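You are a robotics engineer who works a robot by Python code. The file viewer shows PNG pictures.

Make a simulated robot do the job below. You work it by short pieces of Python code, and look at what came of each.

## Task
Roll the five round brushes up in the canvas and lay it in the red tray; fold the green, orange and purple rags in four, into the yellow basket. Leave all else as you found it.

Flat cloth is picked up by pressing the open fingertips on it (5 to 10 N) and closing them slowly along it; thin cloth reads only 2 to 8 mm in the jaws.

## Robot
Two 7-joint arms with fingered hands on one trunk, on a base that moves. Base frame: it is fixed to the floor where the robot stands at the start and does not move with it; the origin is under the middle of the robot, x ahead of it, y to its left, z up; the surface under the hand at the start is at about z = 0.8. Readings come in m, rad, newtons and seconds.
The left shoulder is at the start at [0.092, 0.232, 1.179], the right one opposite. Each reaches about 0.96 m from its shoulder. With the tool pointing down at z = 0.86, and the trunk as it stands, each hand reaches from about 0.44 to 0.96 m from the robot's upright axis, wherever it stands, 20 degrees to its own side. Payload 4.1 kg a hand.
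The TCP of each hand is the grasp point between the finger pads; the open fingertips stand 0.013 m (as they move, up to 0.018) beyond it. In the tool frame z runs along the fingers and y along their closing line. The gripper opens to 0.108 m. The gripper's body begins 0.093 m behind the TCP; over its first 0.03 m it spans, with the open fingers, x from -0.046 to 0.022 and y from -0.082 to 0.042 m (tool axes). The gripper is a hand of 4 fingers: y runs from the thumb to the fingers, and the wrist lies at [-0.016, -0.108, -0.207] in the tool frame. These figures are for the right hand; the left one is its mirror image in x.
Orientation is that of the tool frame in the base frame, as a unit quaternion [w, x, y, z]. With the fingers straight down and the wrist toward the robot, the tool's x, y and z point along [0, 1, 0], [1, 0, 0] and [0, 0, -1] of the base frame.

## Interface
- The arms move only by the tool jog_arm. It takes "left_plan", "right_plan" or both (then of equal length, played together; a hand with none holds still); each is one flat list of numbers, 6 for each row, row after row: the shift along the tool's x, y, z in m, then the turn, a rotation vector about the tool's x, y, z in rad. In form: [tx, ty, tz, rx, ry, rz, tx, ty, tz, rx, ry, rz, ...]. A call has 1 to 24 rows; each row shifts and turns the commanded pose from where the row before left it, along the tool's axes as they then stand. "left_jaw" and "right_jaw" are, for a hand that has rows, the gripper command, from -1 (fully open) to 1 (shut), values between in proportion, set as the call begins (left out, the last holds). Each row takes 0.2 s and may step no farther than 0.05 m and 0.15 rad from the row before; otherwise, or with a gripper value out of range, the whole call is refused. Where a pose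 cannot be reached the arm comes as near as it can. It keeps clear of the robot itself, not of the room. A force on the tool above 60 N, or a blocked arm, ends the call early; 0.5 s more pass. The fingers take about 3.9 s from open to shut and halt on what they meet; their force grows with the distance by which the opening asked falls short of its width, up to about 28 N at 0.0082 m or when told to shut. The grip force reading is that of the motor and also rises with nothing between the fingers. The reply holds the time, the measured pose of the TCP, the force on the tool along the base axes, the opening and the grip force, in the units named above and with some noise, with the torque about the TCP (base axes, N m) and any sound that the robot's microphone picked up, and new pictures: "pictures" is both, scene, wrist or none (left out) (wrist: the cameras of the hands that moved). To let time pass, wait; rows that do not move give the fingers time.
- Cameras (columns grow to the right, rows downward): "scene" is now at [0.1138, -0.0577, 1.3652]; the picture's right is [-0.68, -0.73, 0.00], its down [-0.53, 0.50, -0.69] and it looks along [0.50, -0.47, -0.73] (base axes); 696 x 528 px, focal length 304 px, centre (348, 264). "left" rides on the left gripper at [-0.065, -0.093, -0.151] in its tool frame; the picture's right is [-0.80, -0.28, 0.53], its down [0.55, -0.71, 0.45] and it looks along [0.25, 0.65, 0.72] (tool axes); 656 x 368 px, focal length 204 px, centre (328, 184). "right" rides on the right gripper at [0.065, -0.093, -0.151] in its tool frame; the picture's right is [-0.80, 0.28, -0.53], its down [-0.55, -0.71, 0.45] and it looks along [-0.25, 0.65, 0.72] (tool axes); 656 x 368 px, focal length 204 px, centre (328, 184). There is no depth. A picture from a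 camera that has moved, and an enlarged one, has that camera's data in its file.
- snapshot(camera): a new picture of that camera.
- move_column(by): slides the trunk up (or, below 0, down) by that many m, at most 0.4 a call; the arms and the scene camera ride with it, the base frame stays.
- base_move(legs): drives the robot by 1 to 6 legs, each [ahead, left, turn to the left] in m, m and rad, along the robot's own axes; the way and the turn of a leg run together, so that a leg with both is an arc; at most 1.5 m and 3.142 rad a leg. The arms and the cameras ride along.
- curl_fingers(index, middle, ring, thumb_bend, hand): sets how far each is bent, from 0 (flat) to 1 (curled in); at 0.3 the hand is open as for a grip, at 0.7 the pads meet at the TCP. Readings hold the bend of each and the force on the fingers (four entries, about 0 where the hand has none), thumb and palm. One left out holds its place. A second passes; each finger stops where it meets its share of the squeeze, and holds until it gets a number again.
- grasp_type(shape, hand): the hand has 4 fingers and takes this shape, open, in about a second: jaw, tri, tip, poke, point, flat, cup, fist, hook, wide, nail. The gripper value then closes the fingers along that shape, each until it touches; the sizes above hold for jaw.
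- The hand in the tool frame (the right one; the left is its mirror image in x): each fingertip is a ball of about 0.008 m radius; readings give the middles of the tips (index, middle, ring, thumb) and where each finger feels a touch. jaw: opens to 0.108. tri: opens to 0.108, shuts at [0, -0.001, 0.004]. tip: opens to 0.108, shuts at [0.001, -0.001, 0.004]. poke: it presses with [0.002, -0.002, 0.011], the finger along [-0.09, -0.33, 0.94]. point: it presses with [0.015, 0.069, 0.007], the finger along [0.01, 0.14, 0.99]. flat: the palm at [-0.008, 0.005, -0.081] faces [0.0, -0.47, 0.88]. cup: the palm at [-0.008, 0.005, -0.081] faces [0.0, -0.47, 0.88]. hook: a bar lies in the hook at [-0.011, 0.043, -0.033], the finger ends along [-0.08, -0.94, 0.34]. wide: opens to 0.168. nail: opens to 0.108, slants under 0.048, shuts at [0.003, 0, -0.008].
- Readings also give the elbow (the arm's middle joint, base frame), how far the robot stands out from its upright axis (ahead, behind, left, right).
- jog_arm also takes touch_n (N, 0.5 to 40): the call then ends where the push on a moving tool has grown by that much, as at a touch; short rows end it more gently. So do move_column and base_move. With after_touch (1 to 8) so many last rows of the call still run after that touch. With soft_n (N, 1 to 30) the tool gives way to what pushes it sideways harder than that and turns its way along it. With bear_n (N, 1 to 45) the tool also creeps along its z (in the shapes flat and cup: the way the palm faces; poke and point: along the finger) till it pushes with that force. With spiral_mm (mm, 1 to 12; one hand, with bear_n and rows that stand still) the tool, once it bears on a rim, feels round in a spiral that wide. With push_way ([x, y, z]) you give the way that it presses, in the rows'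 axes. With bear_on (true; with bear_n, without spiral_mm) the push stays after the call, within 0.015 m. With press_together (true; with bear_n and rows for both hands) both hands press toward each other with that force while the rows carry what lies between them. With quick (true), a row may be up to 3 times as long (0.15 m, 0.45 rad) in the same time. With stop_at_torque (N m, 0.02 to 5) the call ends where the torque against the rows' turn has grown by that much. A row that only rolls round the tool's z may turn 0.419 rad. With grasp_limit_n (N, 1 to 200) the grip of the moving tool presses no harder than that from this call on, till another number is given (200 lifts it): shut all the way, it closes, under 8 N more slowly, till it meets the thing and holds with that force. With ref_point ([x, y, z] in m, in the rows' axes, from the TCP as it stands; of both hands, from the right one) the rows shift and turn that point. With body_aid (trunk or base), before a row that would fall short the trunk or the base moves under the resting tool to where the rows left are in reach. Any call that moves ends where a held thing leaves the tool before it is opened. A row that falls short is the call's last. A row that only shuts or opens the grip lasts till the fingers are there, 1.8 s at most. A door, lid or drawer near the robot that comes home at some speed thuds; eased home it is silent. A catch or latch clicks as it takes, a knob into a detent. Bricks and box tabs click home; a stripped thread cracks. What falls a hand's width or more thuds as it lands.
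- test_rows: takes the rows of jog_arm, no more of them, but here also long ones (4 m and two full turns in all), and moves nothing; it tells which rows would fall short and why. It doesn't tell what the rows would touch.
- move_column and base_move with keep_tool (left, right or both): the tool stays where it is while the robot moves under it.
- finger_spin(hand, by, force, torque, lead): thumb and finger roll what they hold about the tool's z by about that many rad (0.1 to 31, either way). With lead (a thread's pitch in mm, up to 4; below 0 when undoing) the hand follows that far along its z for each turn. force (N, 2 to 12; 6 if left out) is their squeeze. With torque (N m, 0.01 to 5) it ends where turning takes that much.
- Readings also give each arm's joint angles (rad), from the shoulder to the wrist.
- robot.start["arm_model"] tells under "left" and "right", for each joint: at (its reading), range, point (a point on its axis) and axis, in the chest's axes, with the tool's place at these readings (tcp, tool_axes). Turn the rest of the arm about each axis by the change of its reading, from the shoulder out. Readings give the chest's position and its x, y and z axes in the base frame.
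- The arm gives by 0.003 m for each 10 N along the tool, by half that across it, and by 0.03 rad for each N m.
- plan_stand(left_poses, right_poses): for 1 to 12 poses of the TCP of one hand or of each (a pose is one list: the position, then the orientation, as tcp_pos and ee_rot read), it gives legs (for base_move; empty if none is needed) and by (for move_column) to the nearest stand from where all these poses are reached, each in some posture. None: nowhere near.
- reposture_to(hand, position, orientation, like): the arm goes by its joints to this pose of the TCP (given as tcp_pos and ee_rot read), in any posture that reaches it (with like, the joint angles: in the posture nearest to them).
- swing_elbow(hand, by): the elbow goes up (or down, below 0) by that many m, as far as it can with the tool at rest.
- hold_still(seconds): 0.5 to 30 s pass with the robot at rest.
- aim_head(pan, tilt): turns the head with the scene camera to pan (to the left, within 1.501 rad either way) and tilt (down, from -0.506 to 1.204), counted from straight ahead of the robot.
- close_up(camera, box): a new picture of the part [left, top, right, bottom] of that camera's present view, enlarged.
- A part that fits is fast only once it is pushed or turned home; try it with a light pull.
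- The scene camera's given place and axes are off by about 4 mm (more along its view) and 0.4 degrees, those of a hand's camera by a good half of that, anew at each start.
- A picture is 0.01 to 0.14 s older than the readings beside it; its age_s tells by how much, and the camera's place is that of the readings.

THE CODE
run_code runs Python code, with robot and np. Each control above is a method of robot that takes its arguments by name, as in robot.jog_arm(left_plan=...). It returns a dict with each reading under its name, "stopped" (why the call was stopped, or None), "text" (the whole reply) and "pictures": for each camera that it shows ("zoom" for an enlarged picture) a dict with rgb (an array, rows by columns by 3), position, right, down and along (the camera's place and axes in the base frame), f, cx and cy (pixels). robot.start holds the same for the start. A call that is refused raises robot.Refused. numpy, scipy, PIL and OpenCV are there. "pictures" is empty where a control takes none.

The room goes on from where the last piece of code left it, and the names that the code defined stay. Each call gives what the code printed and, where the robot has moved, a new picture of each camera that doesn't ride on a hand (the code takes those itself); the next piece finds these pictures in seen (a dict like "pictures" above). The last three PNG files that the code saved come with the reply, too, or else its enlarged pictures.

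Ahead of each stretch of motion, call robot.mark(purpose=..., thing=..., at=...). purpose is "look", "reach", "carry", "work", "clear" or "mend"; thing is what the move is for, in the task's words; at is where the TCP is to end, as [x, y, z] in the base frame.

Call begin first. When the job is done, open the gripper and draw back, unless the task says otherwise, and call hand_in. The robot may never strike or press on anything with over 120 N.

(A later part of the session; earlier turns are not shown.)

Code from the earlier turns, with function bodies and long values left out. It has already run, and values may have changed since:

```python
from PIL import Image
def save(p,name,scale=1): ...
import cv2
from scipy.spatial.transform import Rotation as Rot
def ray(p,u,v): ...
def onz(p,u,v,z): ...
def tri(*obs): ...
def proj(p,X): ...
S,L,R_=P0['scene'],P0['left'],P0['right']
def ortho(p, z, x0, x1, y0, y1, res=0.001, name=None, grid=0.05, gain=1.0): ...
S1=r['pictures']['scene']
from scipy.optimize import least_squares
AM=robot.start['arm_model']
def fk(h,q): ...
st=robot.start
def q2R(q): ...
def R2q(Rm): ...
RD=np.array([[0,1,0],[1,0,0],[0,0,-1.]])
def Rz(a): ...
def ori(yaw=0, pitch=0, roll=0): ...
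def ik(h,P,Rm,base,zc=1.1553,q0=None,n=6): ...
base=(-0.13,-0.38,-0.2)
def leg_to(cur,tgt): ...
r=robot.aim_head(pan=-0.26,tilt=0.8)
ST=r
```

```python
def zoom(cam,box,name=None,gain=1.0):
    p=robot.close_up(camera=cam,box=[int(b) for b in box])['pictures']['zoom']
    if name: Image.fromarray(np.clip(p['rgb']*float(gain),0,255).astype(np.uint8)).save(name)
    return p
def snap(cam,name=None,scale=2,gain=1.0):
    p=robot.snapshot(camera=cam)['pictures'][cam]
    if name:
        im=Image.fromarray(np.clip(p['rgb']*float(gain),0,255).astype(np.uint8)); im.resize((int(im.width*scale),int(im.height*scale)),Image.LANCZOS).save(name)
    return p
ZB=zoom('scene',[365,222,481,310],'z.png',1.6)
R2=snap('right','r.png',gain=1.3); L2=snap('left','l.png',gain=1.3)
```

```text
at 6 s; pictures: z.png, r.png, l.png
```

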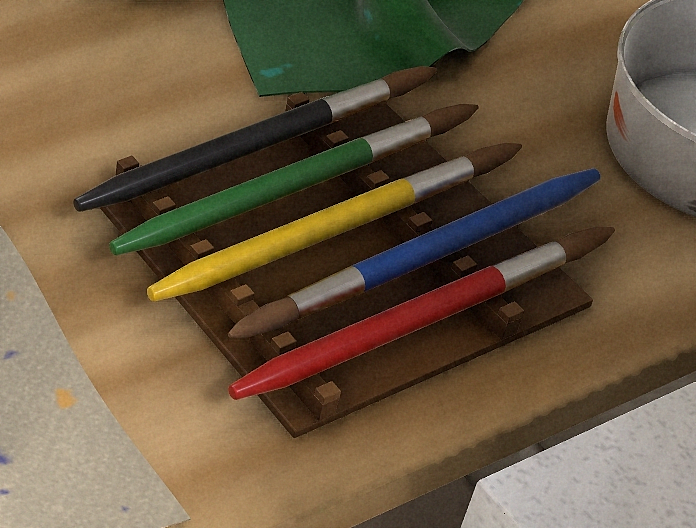

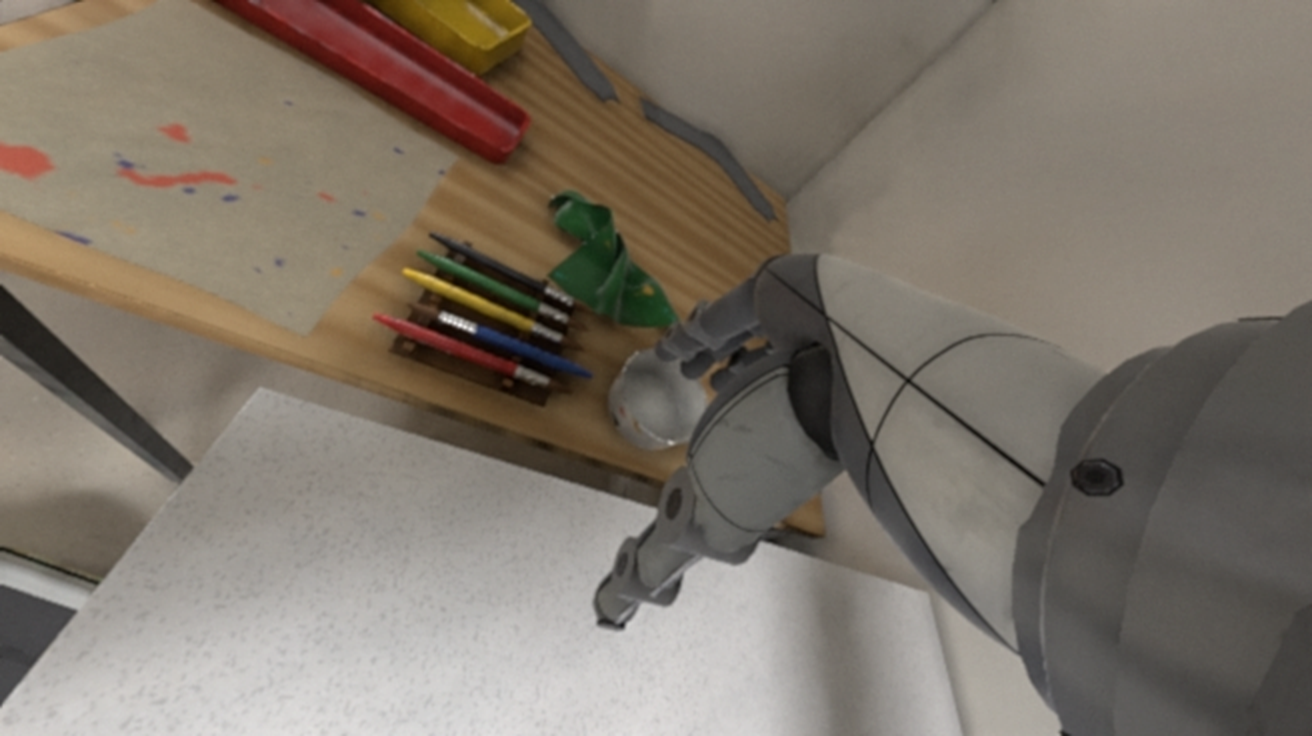

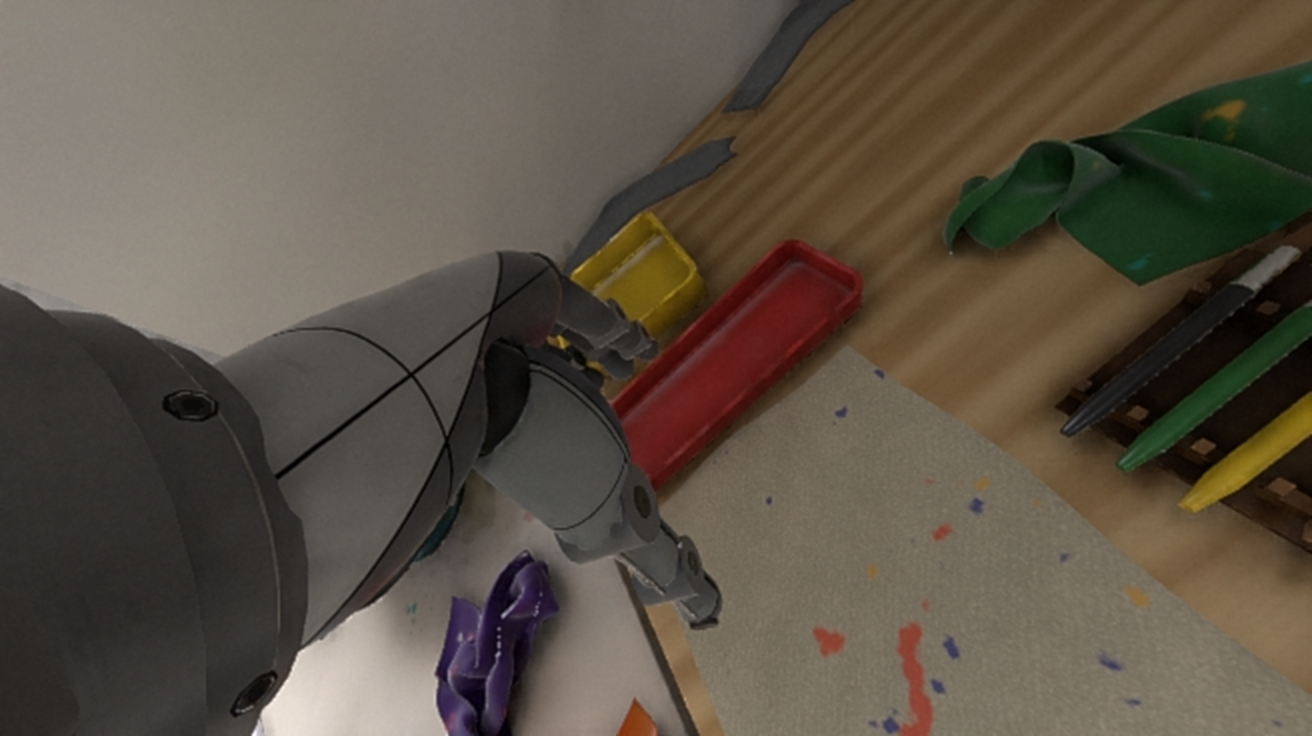

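```python
ZR=zoom('right',[160,100,320,215],'zr.png',1.5)
ZL=zoom('left',[480,110,656,270],'zl.png',1.5)
ZC=zoom('scene',[215,160,425,375],'zc.png',1.6)
print(ZR['rgb'].shape,ZL['rgb'].shape,ZC['rgb'].shape)
```

```text
(368, 656, 3) (368, 656, 3) (528, 696, 3)
at 6 s; pictures: zr.png, zl.png, zc.png
```

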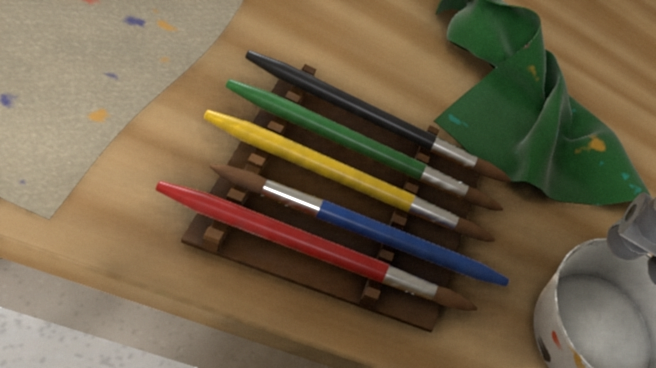

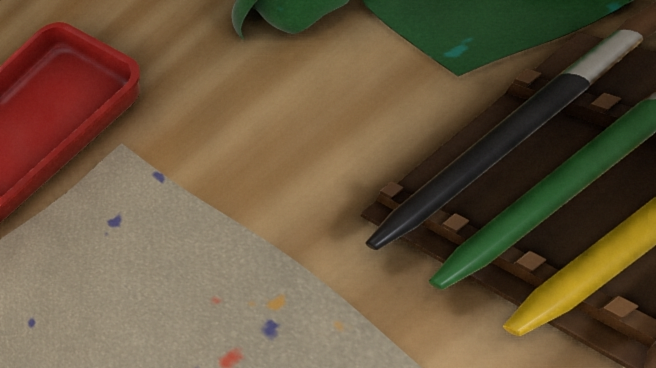

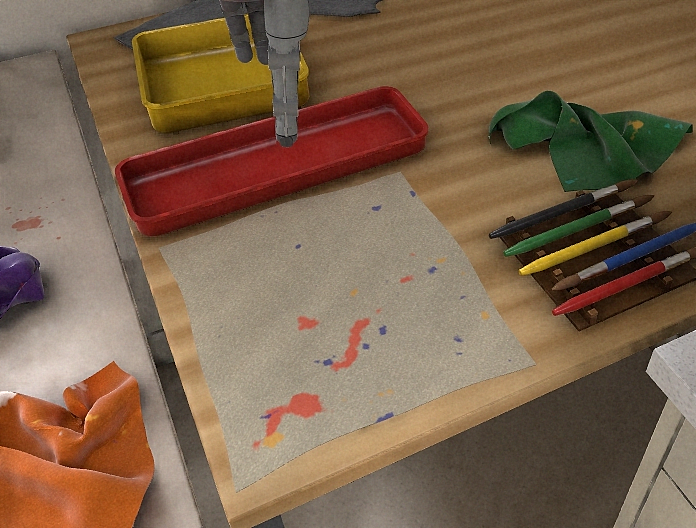

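```python
obs={
'black_h':[('s',ZB,77,205),('r',ZR,248,54),('l',ZL,370,245)],
'green_h':[('s',ZB,114,248),('r',ZR,228,84),('l',ZL,434,285)],
'yellow_h':[('s',ZB,151,294),('r',ZR,207,116),('l',ZL,509,329)],
'red_h':[('s',ZB,234,392),('r',ZR,158,187)],
'blue_t':[('s',ZB,228,335),('r',ZR,211,168)],
'black_t':[('s',ZB,438,70),('r',ZR,510,179)],
'green_t':[('s',ZB,479,107),('r',ZR,502,209)],
'yellow_t':[('s',ZB,522,146),('r',ZR,494,240)],
'blue_h':[('s',ZB,599,174),('r',ZR,508,283)],
'red_t':[('s',ZB,615,229),('r',ZR,477,307)],
'green_c':[('s',ZB,258,95),('r',ZR,434,120),('l',ZL,458,76)],
'cv_nr':[('s',ZC,536,365),('r',ZR,51,217)],
'cv_fr':[('s',ZC,401,172),('l',ZL,122,144),('r',R2,460/2,156/2)],
'sp1':[('s',ZC,376,208),('l',ZL,114,221),('r',R2,398/2,151/2)],
'sp2':[('s',ZC,298,246),('l',ZL,31,323),('r',R2,289/2,103/2)],
'sp3':[('s',ZC,432,270),('l',ZL,270,328),('r',ZR,135,21)],
'sp4':[('s',ZC,485,315),('r',ZR,98,116),('l',L2,1138/2,597/2)],
'sp5':[('s',ZC,382,331),('r',R2,231/2,198/2),('l',L2,951/2,648/2)],
'sp6':[('s',ZC,307,323),('r',R2,175/2,133/2),('l',L2,828/2,641/2)],
'peg1':[('s',ZB,327,390),('r',ZR,214,232)],
'peg2':[('s',ZB,242,292),('r',ZR,256,159),('l',ZL,621,307)],
'peg3':[('s',ZB,127,162),('l',ZL,391,189)],
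'rack_c':[('s',ZB,296,433),('r',ZR,181,240)],
}
for k,v in obs.items(): print(k,tri(*[o[1:] for o in v]))
def corr(p,c):
    Rc=np.array([p['right'],p['down'],p['along']]).T
    q=dict(p);R2_=Rc@Rot.from_rotvec(c[3:]).as_matrix()
    q['position']=np.array(p['position'])+Rc@c[:3];q['right'],q['down'],q['along']=R2_.T
    return q
def BA(obs,known={},flat=[],sig=0.0005):
    keys=list(obs);X0=np.array([tri(*[o[1:] for o in obs[k]])[0] if k not in known else known[k] for k in keys])
    pri={'s':np.array([.003,.003,.005,.005,.005,.005]),'r':np.array([.002,.002,.003,.003,.003,.003]),'l':np.array([.002,.002,.003,.003,.003,.003])}
    def f(x):
        C={'s':x[:6],'r':x[6:12],'l':x[12:18]};X=x[19:].reshape(-1,3);res=[C[k]/pri[k] for k in C]
        for k,P in zip(keys,X):
            for c,p,u,v in obs[k]:
                q=corr(p,C[c]);d=(P-q['position'])@q['along']
                s=max(sig,0.7*d/p['f'])
                res.append((proj(q,P)-[u,v])*d/p['f']/s)
            if k in known: res.append((P-known[k])/0.001)
            if k in flat: res.append([(P[2]-x[18])/0.0005])
        return np.concatenate(res)
    o=least_squares(f,np.r_[np.zeros(18),0.808,X0.ravel()],loss='soft_l1')
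    x=o.x;return {'scene':x[:6],'right':x[6:12],'left':x[12:18]},dict(zip(keys,x[19:].reshape(-1,3))),x[18],np.sqrt(np.mean(o.fun**2))
CAL,PT,zt,e=BA(obs,flat=['sp1','sp2','sp3','sp4','sp5','sp6'])
print(CAL,zt,e)
for k in PT: print(k,PT[k])
```

```text
black_h (array([ 0.4403, -0.7514,  0.8261]), [0.0027, 0.0014, 0.0019])
green_h (array([ 0.4116, -0.7501,  0.8255]), [0.003, 0.0013, 0.0022])
yellow_h (array([ 0.3835, -0.7491,  0.8245]), [0.0027, 0.0016, 0.002])
red_h (array([ 0.3218, -0.746 ,  0.8302]), [0.0005, 0.0005])
blue_t (array([ 0.347 , -0.7628,  0.828 ]), [0.0, 0.0])
black_t (array([ 0.4203, -0.9326,  0.8384]), [0.0009, 0.0009])
green_t (array([ 0.3926, -0.9315,  0.8378]), [0.0006, 0.0006])
yellow_t (array([ 0.3649, -0.9304,  0.8375]), [0.0007, 0.0007])
blue_h (array([ 0.3355, -0.9454,  0.8383]), [0.0008, 0.0008])
red_t (array([ 0.3098, -0.9282,  0.8379]), [0.0017, 0.0017])
green_c (array([ 0.473 , -0.8752,  0.8075]), [0.0029, 0.0011, 0.002])
cv_nr (array([ 0.2956, -0.7079,  0.8083]), [0.0019, 0.0019])
cv_fr (array([ 0.5942, -0.7327,  0.81  ]), [0.0026, 0.0017, 0.0014])
sp1 (array([ 0.5546, -0.6794,  0.8081]), [0.0018, 0.0018, 0.0013])
sp2 (array([ 0.5436, -0.5814,  0.8083]), [0.0017, 0.0016, 0.0012])
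sp3 (array([ 0.4454, -0.6859,  0.8061]), [0.0022, 0.0017, 0.0014])
sp4 (array([ 0.3684, -0.6993,  0.8059]), [0.0023, 0.0014, 0.0018])
sp5 (array([ 0.4025, -0.6055,  0.8048]), [0.0019, 0.0014, 0.0013])
sp6 (array([ 0.4454, -0.5468,  0.8064]), [0.002, 0.002, 0.0021])
peg1 (array([ 0.307 , -0.7787,  0.8282]), [0.0013, 0.0013])
peg2 (array([ 0.3669, -0.7819,  0.8239]), [0.0029, 0.0015, 0.0019])
peg3 (array([ 0.4542, -0.7886,  0.8204]), [0.0018, 0.0018])
rack_c (array([ 0.3041, -0.7645,  0.8136]), [0.001, 0.001])
{'scene': array([-0.0007,  0.0007,  0.0032,  0.0005, -0.0027,  0.0001]), 'right': array([ 0.0005,  0.0002,  0.0013, -0.0021,  0.0004,  0.0008]), 'left': array([-0.0006,  0.0002, -0.002 , -0.0004, -0.0001, -0.0008])} 0.8044392242148127 0.4907984403016027
black_h [ 0.4412 -0.7515  0.8243]
green_h [ 0.4123 -0.7501  0.8239]
yellow_h [ 0.384  -0.7491  0.8233]
red_h [ 0.3257 -0.7463  0.8247]
blue_t [ 0.3514 -0.7633  0.8221]
black_t [ 0.4279 -0.9368  0.8294]
green_t [ 0.3997 -0.9357  0.8288]
yellow_t [ 0.3715 -0.9345  0.8286]
blue_h [ 0.3418 -0.9499  0.8291]
red_t [ 0.3153 -0.9321  0.8293]
green_c [ 0.474  -0.8758  0.8057]
cv_nr [ 0.2991 -0.708   0.8035]
cv_fr [ 0.5977 -0.7332  0.8048]
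sp1 [ 0.5574 -0.6797  0.8044]
sp2 [ 0.546  -0.5806  0.8045]
sp3 [ 0.4461 -0.6859  0.8044]
sp4 [ 0.3687 -0.6992  0.8045]
sp5 [ 0.4025 -0.605   0.8042]
sp6 [ 0.4463 -0.5462  0.8045]
peg1 [ 0.3109 -0.7795  0.8222]
peg2 [ 0.3672 -0.7819  0.823 ]
peg3 [ 0.4533 -0.7859  0.8228]
rack_c [ 0.3079 -0.765   0.8078]
at 6 s; pictures: none, as the robot has not moved
```

```python
from scipy.spatial.transform import Slerp
def cal(p,cam): return corr(p,CAL[cam])
def pose(h): return np.array(ST[h+'_tcp_pos'],float),q2R(ST[h+'_ee_rot'])
def dense(p0,R0,wps,rad=0.04):
    P=[np.array(p0,float)];Rs=[R0]
    for w in wps:
        if isinstance(w,tuple): P.append(np.array(w[0],float));Rs.append(Rs[-1] if w[1] is None else w[1])
        else: P.append(np.array(w,float));Rs.append(Rs[-1])
    P=np.array(P);n=len(P)
    ang=[np.linalg.norm(Rot.from_matrix(Rs[i].T@Rs[i+1]).as_rotvec()) for i in range(n-1)]
    seg=np.array([max(np.linalg.norm(P[i+1]-P[i]),ang[i]*0.3,1e-5) for i in range(n-1)]);s=np.r_[0,np.cumsum(seg)]
    sl=Slerp(s,Rot.from_matrix(np.array(Rs)))
    lin=lambda t:np.array([np.interp(t,s,P[:,k]) for k in range(3)])
    def at(t):
        t=min(max(t,0),s[-1]);p=lin(t)
        for i in range(1,n-1):
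            b=min(rad,seg[i-1]/2,seg[i]/2)
            if b>1e-4 and abs(t-s[i])<b:
                u=(t-s[i]+b)/(2*b);p=(1-u)**2*lin(s[i]-b)+2*u*(1-u)*P[i]+u*u*lin(s[i]+b)
        return p,sl(t).as_matrix()
    return at,s[-1]
def ease(n,e=True):
    if not e or n<4: return np.arange(1,n+1)/n
    w=np.ones(n);w[0]=0.55;w[-1]=0.4
    if n>6: w[-2]=0.75
    return np.cumsum(w)/w.sum()
def rows_from(p0,R0,poses):
    out=[];p,Rm=p0,R0
    for q,Rq in poses:
        out+=list(Rm.T@(q-p))+list(Rot.from_matrix(Rm.T@Rq).as_rotvec());p,Rm=q,Rq
    return [float(x) for x in out]
CMD={'left':None,'right':None}
def cur(h):
    p,Rm=pose(h)
    if CMD[h] is not None and np.linalg.norm(CMD[h][0]-p)<0.012: return CMD[h]
    return p,Rm
def plan(left=None,right=None,step=0.04,rad=0.04,n=None,e=True):
    D={h:dense(*cur(h),w,rad) for h,w in [('left',left),('right',right)] if w is not None}
    Lm=max(v[1] for v in D.values())
    if n is None:
        n=1
        while np.max(np.diff(np.r_[0,ease(n,e)]))*Lm>step: n+=1
    return {h:[D[h][0](t*D[h][1]) for t in ease(n,e)] for h in D},n
def brief(r,hs=('left','right')):
    for h in hs:
        Rm=q2R(r[h+'_ee_rot'])
        print(h,'p',r[h+'_tcp_pos'],'F',r[h+'_contact_force'],'w',r[h+'_grip_width'],'g',r[h+'_gripper_force'],'ff',r[h+'_finger forces'],'q',np.round(r[h+'_joint angles'],2),'el',r[h+'_elbow'])
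    if r['stopped']: print('STOPPED:',r['stopped'])
    for l in r['text'].split('\n'):
        k=l.split(':')[0]
        if not (k.startswith('left_') or k.startswith('right_') or k in ('clock','trunk travel left (down, up)','robot x, y, heading','stands out','chest position','chest axes','head pan, tilt')): print('  >',l)
def test(left=None,right=None,**kw):
    PS,n=plan(left,right,**kw)
    for h in PS:
        if n>24: PS[h]=[PS[h][int(round(i))] for i in np.linspace(0,n-1,24)]
    print(n,robot.test_rows(**{h+'_plan':rows_from(*cur(h),PS[h]) for h in PS})['text'])
def jaw(w): return float(np.clip(1-2*w/0.108,-1,1))
def go(left=None,right=None,lw=None,rw=None,step=0.04,rad=0.04,n=None,e=True,still=0,quiet=False,**kw):
    global ST
    PS,n=plan(left,right,step,rad,n,e)
    for h in PS: PS[h]+= [PS[h][-1]]*still
    n+=still
    nc=int(np.ceil(n/24));per=int(np.ceil(n/nc))
    for c in range(nc):
        a={h+'_plan':rows_from(*cur(h),PS[h][c*per:(c+1)*per]) for h in PS}
        if c==0:
            if lw is not None: a['left_jaw']=jaw(lw)
            if rw is not None: a['right_jaw']=jaw(rw)
        ST=robot.jog_arm(**a,**kw)
        for h in PS: CMD[h]=None if (ST['stopped'] or 'bear_n' in kw) else PS[h][min((c+1)*per,n)-1]
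        if ST['stopped']: break
    if not quiet or ST['stopped']: brief(ST,list(PS))
    return ST
def upd(r,reset=True):
    global ST
    ST=r
    if reset: CMD['left']=CMD['right']=None
    return r
YAW=-3.6
test(right=[([0.3205,-0.839,0.89],ori(YAW))])
test(right=[([0.3205,-0.839,0.89],ori(YAW)),[0.3205,-0.839,0.825],[0.3205,-0.839,0.89],[0.38,-0.575,0.89],[0.38,-0.575,0.81]])
test(left=[([0.42,-0.33,1.0],ori(YAW)),[0.33,-0.48,0.82]])
```

```text
7 every row is in reach
right fingertips at the last pose, as now bent (base frame): [[0.381, -0.833, 0.887], [0.381, -0.852, 0.887], [0.379, -0.87, 0.891], [0.258, -0.841, 0.889]]
19 every row is in reach
right fingertips at the last pose, as now bent (base frame): [[0.44, -0.569, 0.807], [0.44, -0.588, 0.807], [0.439, -0.606, 0.811], [0.317, -0.578, 0.808]]
15 every row is in reach
left fingertips at the last pose, as now bent (base frame): [[0.39, -0.491, 0.817], [0.391, -0.472, 0.817], [0.393, -0.455, 0.821], [0.269, -0.468, 0.819]]
at 6 s; pictures: scene
```

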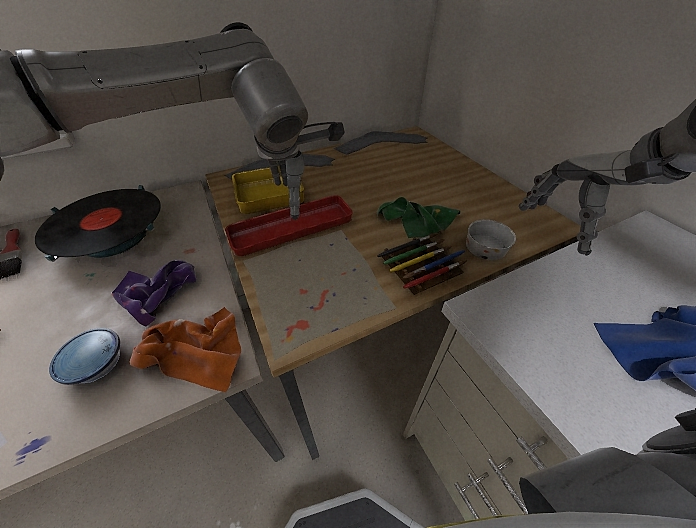

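```python
robot.mark(purpose='reach',thing='red round brush',at=[0.318,-0.839,0.825])
go(right=[([0.305,-0.848,0.98],ori(YAW)),[0.318,-0.839,0.865]],left=[([0.40,-0.34,0.98],ori(YAW))],rw=0.02,lw=0.05,n=14)
print(ST['right_fingertips'])
ZR=zoom('right',[230,110,430,290],'zr.png',1.6)
ZB=zoom('scene',[360,205,490,305],'z.png',1.6)
```

```text
left p [0.3995, -0.3385, 0.9805] F [0.5, 0.9, 0.2] w 0.0496 g 0.1 ff [0.1, 0.1, 0.1, 0.0, 0.1, 0.0] q [ 1.63  1.11 -1.4   2.28 -2.01  1.51 -1.39] el [0.366, -0.001, 1.274]
right p [0.3169, -0.8387, 0.8658] F [-1.2, 1.0, -1.5] w 0.0199 g 0.1 ff [0.0, 0.0, 0.1, 0.0, 0.1, 0.0] q [-1.05  2.5   0.28  2.   -0.31 -0.24  2.52] el [0.008, -0.91, 1.34]
  > left joints allow a turn about the tool's z of: [1.047, -5.061]
  > right joints allow a turn about the tool's z of: [0.698, -0.175]
[[0.0086, 0.018, 0.0043], [-0.01, 0.0187, 0.0036], [-0.0267, 0.0182, -0.0002], [-0.0006, -0.0176, 0.0029]]
at 10 s; pictures: scene, zr.png, z.png
```

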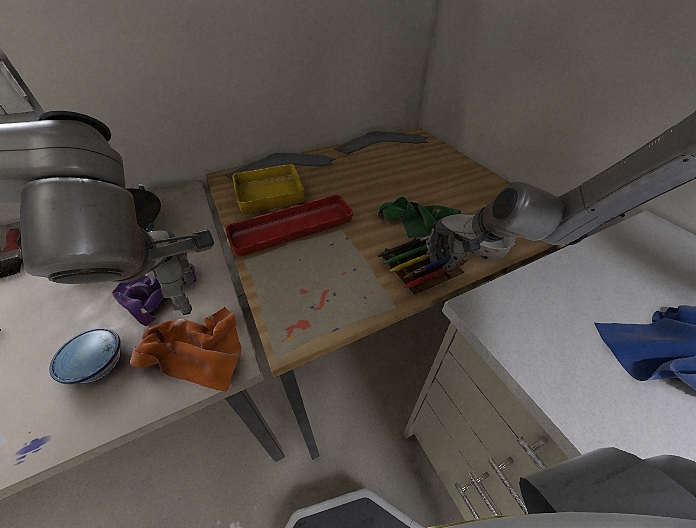

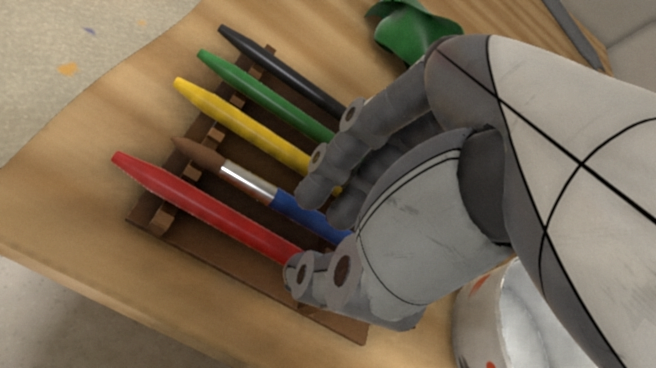

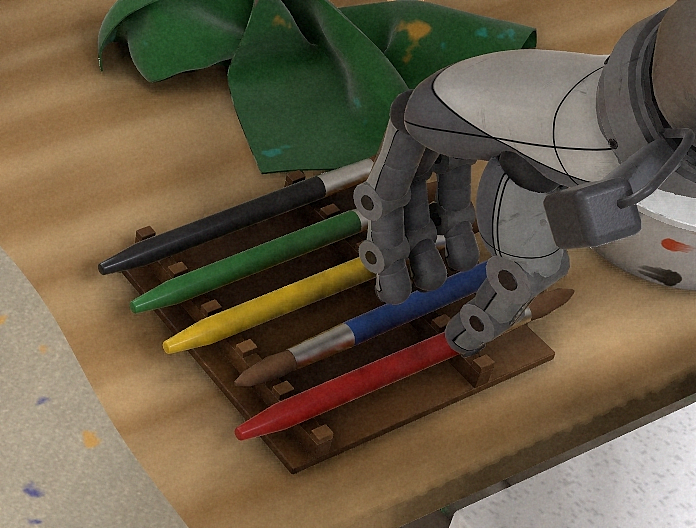

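```python
def tips(h,r=None):
    r=r or ST
    return np.array(r[h+'_tcp_pos'])+np.array(r[h+'_fingertips'])@q2R(r[h+'_ee_rot']).T
def overlay(p,cam,pts=[],lines=[],name='o.png',gain=1.6,rad=0.008,scale=1.5):
    q=cal(p,cam);im=np.clip(p['rgb']*float(gain),0,255).astype(np.uint8)
    im=cv2.resize(im,None,fx=scale,fy=scale,interpolation=cv2.INTER_CUBIC)
    for X in pts:
        u=proj(q,X)*scale;d=(np.array(X)-q['position'])@q['along']
        cv2.circle(im,(int(u[0]),int(u[1])),max(2,int(rad*q['f']/d*scale)),(0,255,255),1,cv2.LINE_AA)
    for A,B in lines:
        a=proj(q,A)*scale;b=proj(q,B)*scale;cv2.line(im,tuple(int(x) for x in a),tuple(int(x) for x in b),(255,255,0),1,cv2.LINE_AA)
    Image.fromarray(im).save(name)
BR={'red':(PT['red_h'],PT['red_t']),'blue':(PT['blue_t'],PT['blue_h']),'yellow':(PT['yellow_h'],PT['yellow_t']),'green':(PT['green_h'],PT['green_t']),'black':(PT['black_h'],PT['black_t'])}
overlay(ZR,'right',tips('right'),BR.values(),'o1.png');overlay(ZB,'scene',tips('right'),BR.values(),'o2.png')
print(tips('right'))
test(right=[[0.3205,-0.839,0.825],[0.3205,-0.839,0.89],[0.38,-0.575,0.89],[0.38,-0.575,0.81],[0.38,-0.575,0.89],[0.43,-0.85,0.89],[0.43,-0.85,0.825]])
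```

```text
[[ 0.3354 -0.8312  0.8616]
 [ 0.335  -0.8498  0.8622]
 [ 0.3334 -0.8665  0.8659]
 [ 0.2993 -0.8382  0.8629]]
24 right hand would fall short: row 7, 8, 9, 10, 11, 12, 24 (row 7: joint 1, 2 at its end (1 is at the shoulder); short by 0.039 m and 0.0 rad; another posture of the arm reaches the last pose; with body_aid the robot looks for a place from which the rows are in reach)
right fingertips at the last pose, as now bent (base frame): [[0.447, -0.841, 0.822], [0.446, -0.86, 0.822], [0.445, -0.877, 0.826], [0.41, -0.849, 0.823]]
at 10 s; pictures: scene, o1.png, o2.png
```

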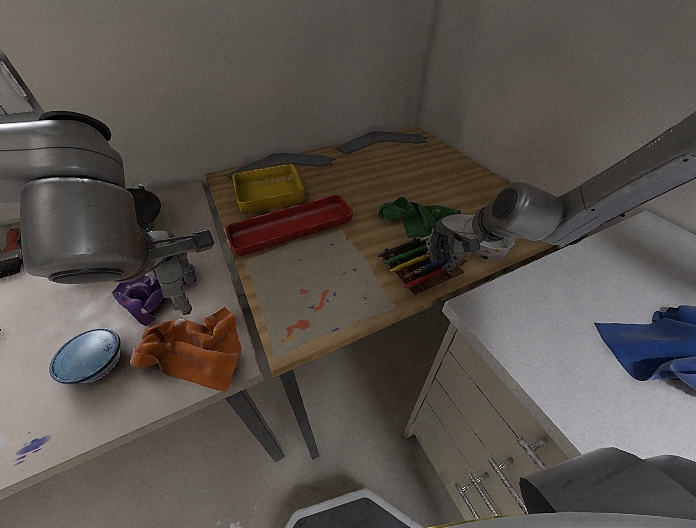

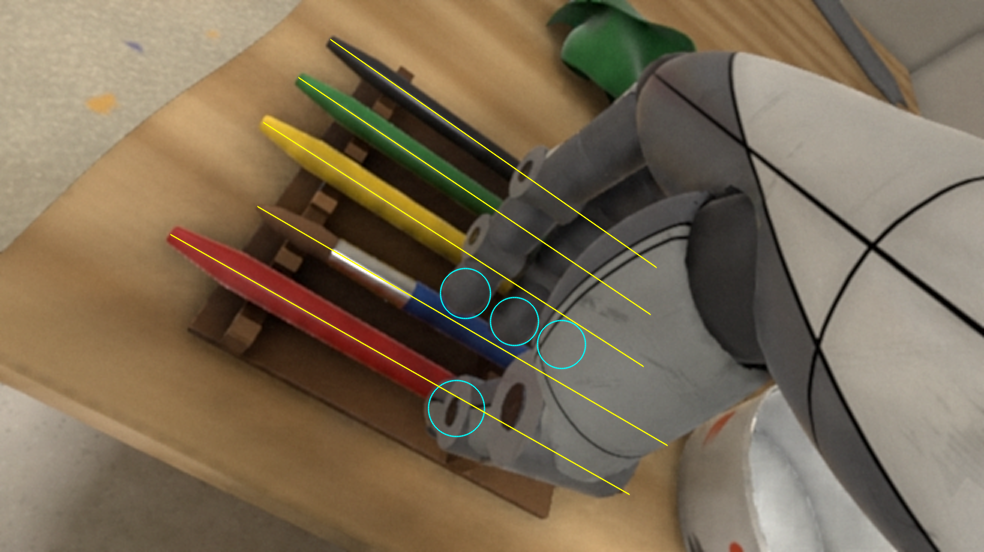

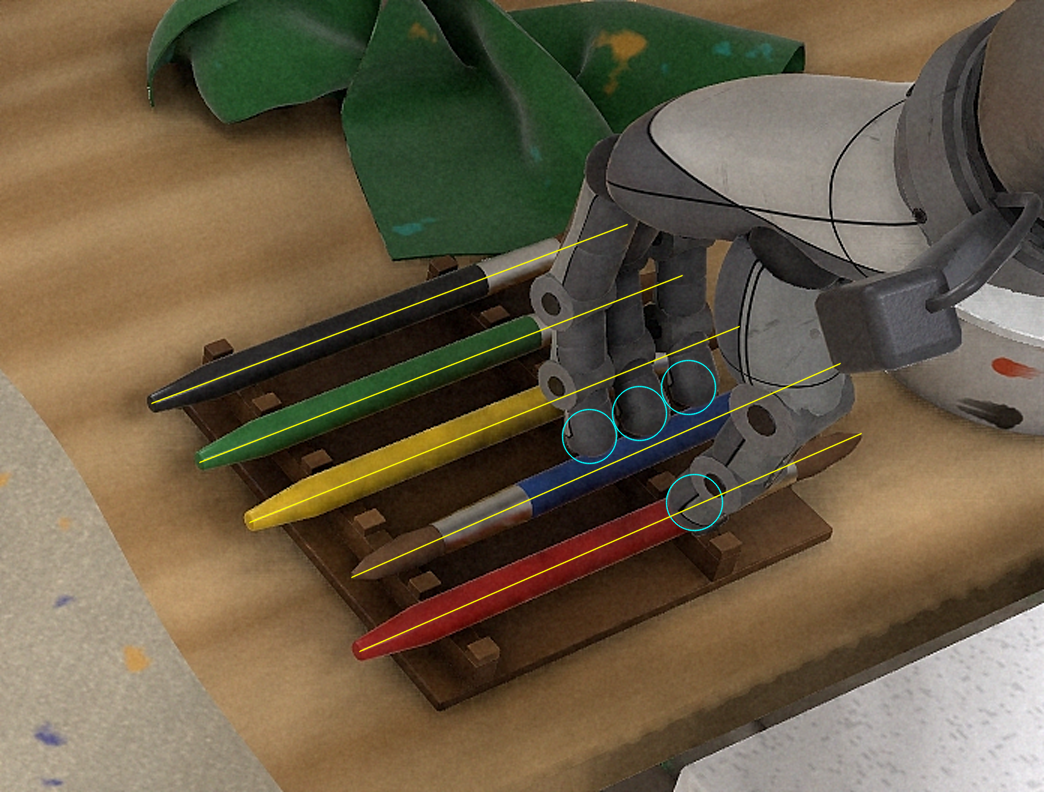

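```python
def jac(h,q):
    p,Rm,_=fk(h,q);J=np.zeros((6,7))
    for i in range(7):
        d=np.zeros(7);d[i]=1e-5;p2,R2_,_=fk(h,q+d);J[:3,i]=(p2-p)/1e-5;J[3:,i]=Rot.from_matrix(R2_@Rm.T).as_rotvec()/1e-5
    return J
q=np.array(ST['right_joint angles']);nprev=None
for k in range(80):
    nv=np.linalg.svd(jac('right',q))[2][-1]
    if nprev is None:
        if fk('right',q+0.01*nv)[2][3][2]>fk('right',q)[2][3][2]: nv=-nv
    elif nv@nprev<0: nv=-nv
    nprev=nv;q=q+0.05*nv
    if k%6==0: print(q.round(2),(np.array(ST['chest axes']).T@fk('right',q)[2][3]+ST['chest position']).round(3))
```

```text
[-1.06  2.5   0.28  2.   -0.28 -0.25  2.48] [ 0.006 -0.911  1.339]
[-1.1   2.45  0.35  2.04 -0.1  -0.28  2.26] [-0.005 -0.921  1.329]
[-1.16  2.4   0.44  2.07  0.07 -0.32  2.05] [-0.017 -0.931  1.317]
[-1.24  2.35  0.56  2.1   0.23 -0.37  1.86] [-0.03  -0.94   1.303]
[-1.35  2.31  0.71  2.12  0.36 -0.43  1.68] [-0.042 -0.95   1.287]
[-1.5   2.27  0.9   2.13  0.46 -0.49  1.54] [-0.054 -0.957  1.269]
[-1.66  2.25  1.1   2.14  0.53 -0.54  1.42] [-0.065 -0.963  1.252]
[-1.84  2.23  1.3   2.14  0.58 -0.59  1.33] [-0.074 -0.968  1.235]
[-2.02  2.23  1.52  2.15  0.62 -0.64  1.24] [-0.083 -0.971  1.218]
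[-2.21  2.24  1.73  2.16  0.65 -0.7   1.16] [-0.091 -0.973  1.2  ]
[-2.39  2.26  1.95  2.17  0.67 -0.76  1.08] [-0.099 -0.974  1.179]
[-2.57  2.31  2.16  2.17  0.69 -0.82  1.  ] [-0.108 -0.973  1.154]
[-2.72  2.37  2.37  2.18  0.72 -0.91  0.9 ] [-0.116 -0.968  1.123]
[-2.86  2.47  2.56  2.19  0.73 -1.01  0.79] [-0.124 -0.959  1.083]
at 10 s; pictures: none, as the robot has not moved
```

```python
def base_now(): return ST['robot x, y, heading'],ST['chest position'][2]
def fkw(h,q):
    C=np.array(ST['chest axes']).T;p,Rm,pts=fk(h,q);return C@p+ST['chest position'],C@Rm,pts@C.T+ST['chest position']
b,zc=base_now()
qa=ik('right',[0.32,-0.839,0.95],ori(YAW),b,zc,q0=np.array(ST['right_joint angles']),n=1)[0];print(qa)
for s in ik('right',[0.38,-0.62,0.95],ori(YAW),b,zc,n=10)[:6]: print(s)
qb=ik('right',[0.38,-0.62,0.95],ori(YAW),b,zc,q0=np.array([1,1.3,-1.3,2.2,0.5,-1.0,1.4]),n=1)[0];print(qb)
qa=np.array(ST['right_joint angles'])
for t in np.linspace(0,1,11):
    p,Rm,pts=fkw('right',qa*(1-t)+qb[2]*t);print(p.round(3),Rm[:,2].round(2),pts[3].round(2))
q=np.array(ST['right_joint angles']);nprev=None
for k in range(120):
    nv=np.linalg.svd(jac('right',q))[2][-1]
    if nprev is None:
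        if fk('right',q+0.01*nv)[2][3][2]<fk('right',q)[2][3][2]: nv=-nv
    elif nv@nprev<0: nv=-nv
    nprev=nv;q=q+0.05*nv
    if k%8==0: print(q.round(2),fkw('right',q)[2][3].round(3))
```

```text
(np.float64(0.0435), np.float64(0.005), array([-0.84,  2.34,  0.36,  2.21,  0.66, -0.36,  1.55]), array([-0.06, -0.92,  1.36]))
(np.float64(0.0154), np.float64(0.002), array([ 1.63,  1.09, -1.53,  2.09, -2.06,  1.1 , -1.81]), array([ 0.13, -0.9 ,  1.27]))
(np.float64(0.0154), np.float64(0.002), array([ 1.63,  1.09, -1.53,  2.09, -2.06,  1.1 , -1.81]), array([ 0.13, -0.9 ,  1.27]))
(np.float64(0.0154), np.float64(0.002), array([ 1.63,  1.09, -1.53,  2.09, -2.06,  1.1 , -1.81]), array([ 0.13, -0.9 ,  1.27]))
(np.float64(0.0156), np.float64(0.008), array([ 1.58,  1.09, -1.47,  2.09, -2.07,  1.13, -1.83]), array([ 0.12, -0.91,  1.26]))
(np.float64(0.033), np.float64(0.006), array([ 1.35,  1.09, -1.45,  2.41,  0.77, -1.3 ,  1.57]), array([ 0.11, -0.93,  1.19]))
(np.float64(0.033), np.float64(0.006), array([ 1.35,  1.09, -1.45,  2.41,  0.77, -1.3 ,  1.57]), array([ 0.11, -0.93,  1.19]))
(np.float64(0.033), np.float64(0.006), array([ 1.35,  1.09, -1.45,  2.41,  0.77, -1.3 ,  1.57]), array([ 0.11, -0.93,  1.19]))
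[ 0.314 -0.836  0.868] [ 0.01  0.   -1.  ] [ 0.01 -0.91  1.34]
[ 0.321 -0.912  0.937] [ 0.17 -0.08 -0.98] [-0.06 -0.92  1.36]
[ 0.31  -0.969  0.985] [ 0.29 -0.14 -0.95] [-0.12 -0.93  1.35]
[ 0.297 -1.003  1.005] [ 0.36 -0.15 -0.92] [-0.16 -0.95  1.32]
[ 0.293 -1.01   1.   ] [ 0.41 -0.12 -0.9 ] [-0.18 -0.96  1.28]
[ 0.307 -0.988  0.98 ] [ 0.42 -0.04 -0.91] [-0.18 -0.98  1.23]
[ 0.335 -0.936  0.957] [ 0.4   0.06 -0.91] [-0.15 -0.99  1.18]
[ 0.367 -0.861  0.943] [ 0.34  0.16 -0.93] [-0.1  -0.99  1.15]
[ 0.39  -0.771  0.938] [ 0.23  0.2  -0.95] [-0.03 -0.98  1.14]
[ 0.394 -0.684  0.941] [ 0.1   0.16 -0.98] [ 0.05 -0.96  1.15]
[ 0.379 -0.616  0.946] [-0.  0. -1.] [ 0.11 -0.93  1.19]
[-1.05  2.51  0.27  1.99 -0.34 -0.24  2.56] [ 0.01  -0.907  1.342]
[-1.01  2.57  0.21  1.95 -0.58 -0.21  2.86] [ 0.025 -0.893  1.353]
[-0.98  2.63  0.17  1.91 -0.82 -0.2   3.16] [ 0.04  -0.878  1.364]
[-0.95  2.72  0.11  1.88 -1.05 -0.22  3.47] [ 0.06  -0.855  1.375]
[-0.92  2.86  0.01  1.87 -1.22 -0.33  3.76] [ 0.094 -0.815  1.387]
[-0.92  3.08 -0.15  1.86 -1.25 -0.52  3.97] [ 0.14  -0.752  1.388]
[-0.96  3.31 -0.32  1.86 -1.21 -0.75  4.13] [ 0.183 -0.685  1.367]
[-1.03  3.52 -0.5   1.87 -1.14 -0.97  4.27] [ 0.216 -0.624  1.325]
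[-1.15  3.71 -0.71  1.87 -1.05 -1.18  4.4 ] [ 0.236 -0.574  1.269]
[-1.29  3.87 -0.93  1.87 -0.94 -1.36  4.54] [ 0.244 -0.539  1.206]
[-1.47  3.98 -1.17  1.88 -0.82 -1.52  4.68] [ 0.241 -0.518  1.144]
[-1.67  4.06 -1.42  1.9  -0.7  -1.65  4.82] [ 0.229 -0.509  1.085]
[-1.87  4.09 -1.67  1.92 -0.56 -1.75  4.97] [ 0.211 -0.51   1.032]
[-2.08  4.08 -1.93  1.95 -0.42 -1.84  5.13] [ 0.188 -0.52   0.983]
[-2.28  4.04 -2.17  1.98 -0.27 -1.9   5.31] [ 0.158 -0.538  0.939]
at 10 s; pictures: none, as the robot has not moved
```

```python
qB=np.array([1,1.3,-1.3,2.2,0.5,-1.0,1.4]);qA=np.array([1.5,1.1,-1.4,2.1,-2.07,1.13,-1.83])
for zc_ in [1.155,1.26]:
  print('zc',zc_)
  for P,o in [([0.33,-0.66,0.81],(YAW,0,0)),([0.42,-0.57,0.82],(YAW,30,0)),([0.45,-0.57,0.82],(YAW,-45,0)),([0.45,-0.6,1.1],(YAW,0,0)),([0.45,-0.6,1.0],(60,60,0)),([0.45,-0.65,0.82],(90,0,0)),([0.45,-0.65,0.82],(-60,0,0)),([0.7,-0.63,0.85],(YAW,0,0))]:
    a=ik('right',P,ori(*o),b,zc_,q0=qA,n=1)[0];c=ik('right',P,ori(*o),b,zc_,q0=qB,n=1)[0]
    print(P,o,'A',a[1],a[2],'B',c[1],c[2])
```

```text
zc 1.155
[0.33, -0.66, 0.81] (-3.6, 0, 0) A 0.005 [ 1.13  1.12 -1.36  2.18 -2.45  1.12 -1.81] B 0.005 [ 0.77  1.06 -1.29  2.37  0.35 -1.29  1.4 ]
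[0.42, -0.57, 0.82] (-3.6, 30, 0) A 0.025 [ 1.99  0.07 -2.54  2.11 -2.86  1.42 -0.13] B 0.002 [ 0.45  0.59 -1.08  2.1  -0.41 -1.22  1.25]
[0.45, -0.57, 0.82] (-3.6, -45, 0) A 0.004 [ 1.42  0.51 -1.57  1.01 -1.38  1.38 -2.61] B 0.001 [ 1.45  0.55 -1.55  1.45  1.69 -1.34  0.95]
[0.45, -0.6, 1.1] (-3.6, 0, 0) A 0.001 [ 1.87  1.03 -1.49  1.77 -1.69  1.15 -2.12] B 0.002 [ 1.76  1.05 -1.43  2.17  1.24 -1.25  1.4 ]
[0.45, -0.6, 1.0] (60, 60, 0) A 0.002 [ 1.37  1.13 -1.67  1.6  -2.36 -0.81 -2.37] B 0.0 [ 0.67  0.96 -0.91  1.73 -0.03  0.56  1.16]
[0.45, -0.65, 0.82] (90, 0, 0) A 0.004 [ 1.87  0.51 -2.52  1.28 -2.77 -0.86 -2.07] B 0.001 [ 1.04  0.81 -1.01  1.58  1.83 -1.22 -1.02]
[0.45, -0.65, 0.82] (-60, 0, 0) A 0.001 [ 1.65  0.64 -1.87  1.6  -1.99  1.35 -0.92] B 0.004 [ 1.41  0.72 -1.73  1.96  0.91 -1.61  2.45]
[0.7, -0.63, 0.85] (-3.6, 0, 0) A 0.014 [ 1.44  0.35 -1.46  0.49 -1.62  0.75 -2.87] B 0.0 [ 1.28  0.35 -1.19  0.93  0.91 -0.94  0.75]
zc 1.26
[0.33, -0.66, 0.81] (-3.6, 0, 0) A 0.006 [ 0.87  1.   -1.3   2.03 -2.67  1.05 -1.86] B 0.002 [ 0.42  0.85 -1.1   2.15  0.15 -1.21  1.17]
[0.42, -0.57, 0.82] (-3.6, 30, 0) A 3.466 [ 0.05  0.29 -0.3   1.88 -2.86  0.67 -3.  ] B 0.003 [ 0.29  0.51 -1.05  1.83 -0.62 -0.95  1.34]
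[0.45, -0.57, 0.82] (-3.6, -45, 0) A 0.005 [ 1.27  0.39 -1.55  0.82 -1.48  1.29 -2.69] B 0.001 [ 1.26  0.43 -1.52  1.28  1.52 -1.3   0.88]
[0.45, -0.6, 1.1] (-3.6, 0, 0) A 0.001 [ 1.73  0.98 -1.56  1.84 -1.9   1.05 -1.96] B 0.003 [ 1.51  0.99 -1.45  2.2   0.95 -1.25  1.48]
[0.45, -0.6, 1.0] (60, 60, 0) A 0.002 [ 1.21  0.99 -1.69  1.43 -2.38 -0.92 -2.48] B 0.0 [ 0.56  0.83 -0.92  1.55 -0.09  0.69  1.03]
[0.45, -0.65, 0.82] (90, 0, 0) A 0.004 [ 1.66  0.42 -2.51  1.09 -2.76 -0.83 -2.14] B 0.001 [ 0.91  0.68 -1.01  1.41  1.72 -1.18 -1.16]
[0.45, -0.65, 0.82] (-60, 0, 0) A 0.002 [ 1.47  0.53 -1.89  1.46 -2.13  1.29 -0.88] B 0.004 [ 1.05  0.6  -1.55  1.76  0.6  -1.66  2.3 ]
[0.7, -0.63, 0.85] (-3.6, 0, 0) A 0.736 [ 1.3   0.2  -1.46  0.24 -1.57  0.59 -3.  ] B 0.003 [ 1.22  0.2  -1.31  0.62  0.96 -0.71  0.69]
at 10 s; pictures: none, as the robot has not moved
```

```python
go(right=[[0.3185,-0.839,0.8265]],rw=0.016,n=4,touch_n=10)
print(tips('right'))
robot.mark(purpose='reach',thing='red round brush',at=[0.3185,-0.839,0.8265])
if not ST['stopped']:
    go(right=[[0.3195,-0.839,0.8265]],rw=0,n=1,grasp_limit_n=10)
    print(tips('right'))
ZB=zoom('scene',[360,205,490,305],'z.png',1.6)
```

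```text
right p [0.3163, -0.8388, 0.8346] F [0.1, 0.6, 0.8] w 0.0165 g 0.0 ff [0.0, 0.0, 0.0, 0.0, 0.0, 0.0] q [-1.15  2.56  0.3   1.93 -0.5  -0.27  2.73] el [0.031, -0.907, 1.324]
  > right hand out of reach, approached as far as the arm can: row 4 (row 4: joint 1, 2 at its end (1 is at the shoulder); short by 0.007 m and 0.0 rad)
  > right joints allow a turn about the tool's z of: [0.0, 0.0]
[[ 0.3316 -0.8305  0.8309]
 [ 0.3319 -0.8499  0.8307]
 [ 0.3302 -0.8672  0.8341]
 [ 0.2997 -0.8379  0.8305]]
right p [0.3168, -0.8384, 0.8353] F [0.4, 0.4, 0.7] w 0.0058 g 0.1 ff [0.1, 0.7, 0.1, 0.1, 0.0, 0.1] q [-1.15  2.56  0.3   1.93 -0.5  -0.27  2.73] el [0.031, -0.907, 1.325]
  > right joints allow a turn about the tool's z of: [0.0, 0.0]
[[ 0.3281 -0.8306  0.8313]
 [ 0.3255 -0.8488  0.8295]
 [ 0.3242 -0.8654  0.835 ]
 [ 0.3054 -0.8372  0.8325]]
at 13 s; pictures: scene, z.png
```

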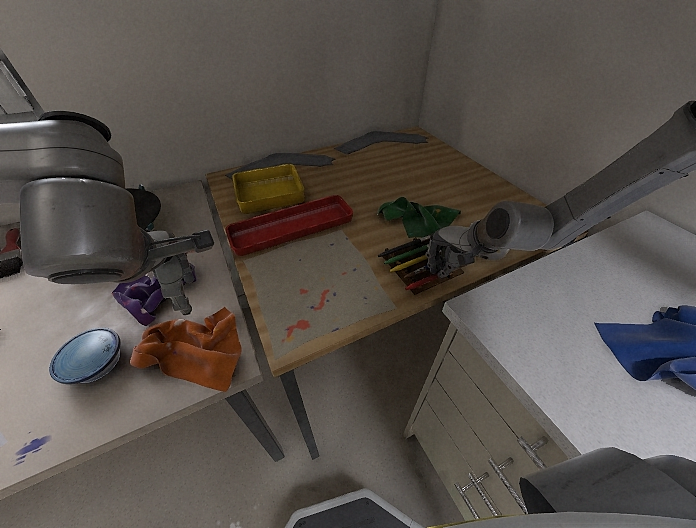

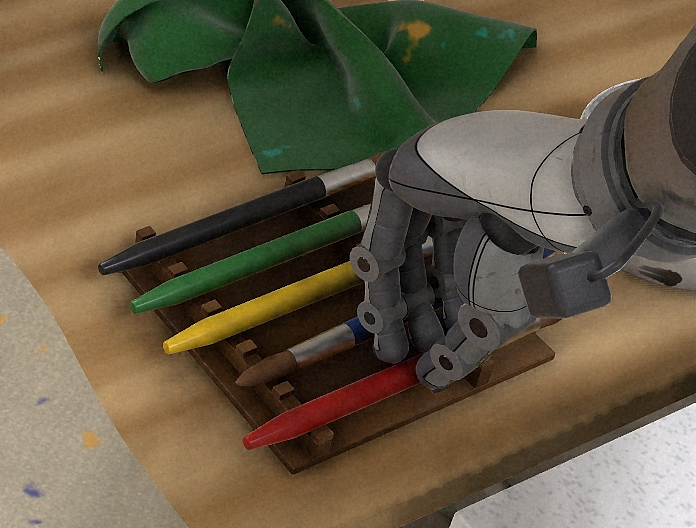

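```python
robot.mark(purpose='mend',thing='red round brush',at=[0.315,-0.839,0.93])
CMD['right']=None
go(right=[[0.322,-0.845,0.94]],rw=0.018,n=5)
b,zc=base_now()
qb=ik('right',[0.316,-0.839,0.92],ori(YAW),b,zc,q0=np.array([0.9,1.5,-1.3,2.2,0.6,-0.8,1.3]),n=1)[0];print(qb)
qb=np.array([1.0,1.56,-1.35,2.28,0.72,-0.8,1.35])
r=upd(robot.reposture_to(hand='right',position=[0.316,-0.839,0.92],orientation=R2q(ori(YAW)),like=[float(x) for x in qb]));brief(r,['right'])
ZR=zoom('right',[230,110,430,290],'zr.png',1.6)
ZB=zoom('scene',[360,205,490,305],'z.png',1.6)
overlay(ZB,'scene',tips('right'),BR.values(),'z.png')
overlay(ZR,'right',tips('right'),BR.values(),'zr.png')
```

```text
right p [0.3231, -0.8452, 0.9394] F [-1.2, -0.2, -0.7] w 0.0192 g 0.1 ff [0.0, 0.1, 0.0, 0.0, 0.1, 0.0] q [-0.75  2.51  0.1   2.04 -0.17 -0.11  2.45] el [-0.02, -0.887, 1.3921]
  > right joints allow a turn about the tool's z of: [0.0, -1.396]
(np.float64(0.0188), np.float64(0.004), array([ 0.55,  1.51, -0.75,  2.34,  0.89, -0.99,  0.96]), array([-0.11, -0.99,  1.15]))
right p [0.316, -0.839, 0.9203] F [-0.3, 0.7, 0.5] w 0.0192 g 0.0 ff [0.0, 0.0, 0.0, 0.0, 0.0, 0.0] q [ 1.01  1.64 -1.33  2.35  0.82 -0.79  1.12] el [-0.094, -0.989, 1.221]
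at 18 s; pictures: scene, z.png, zr.png
```

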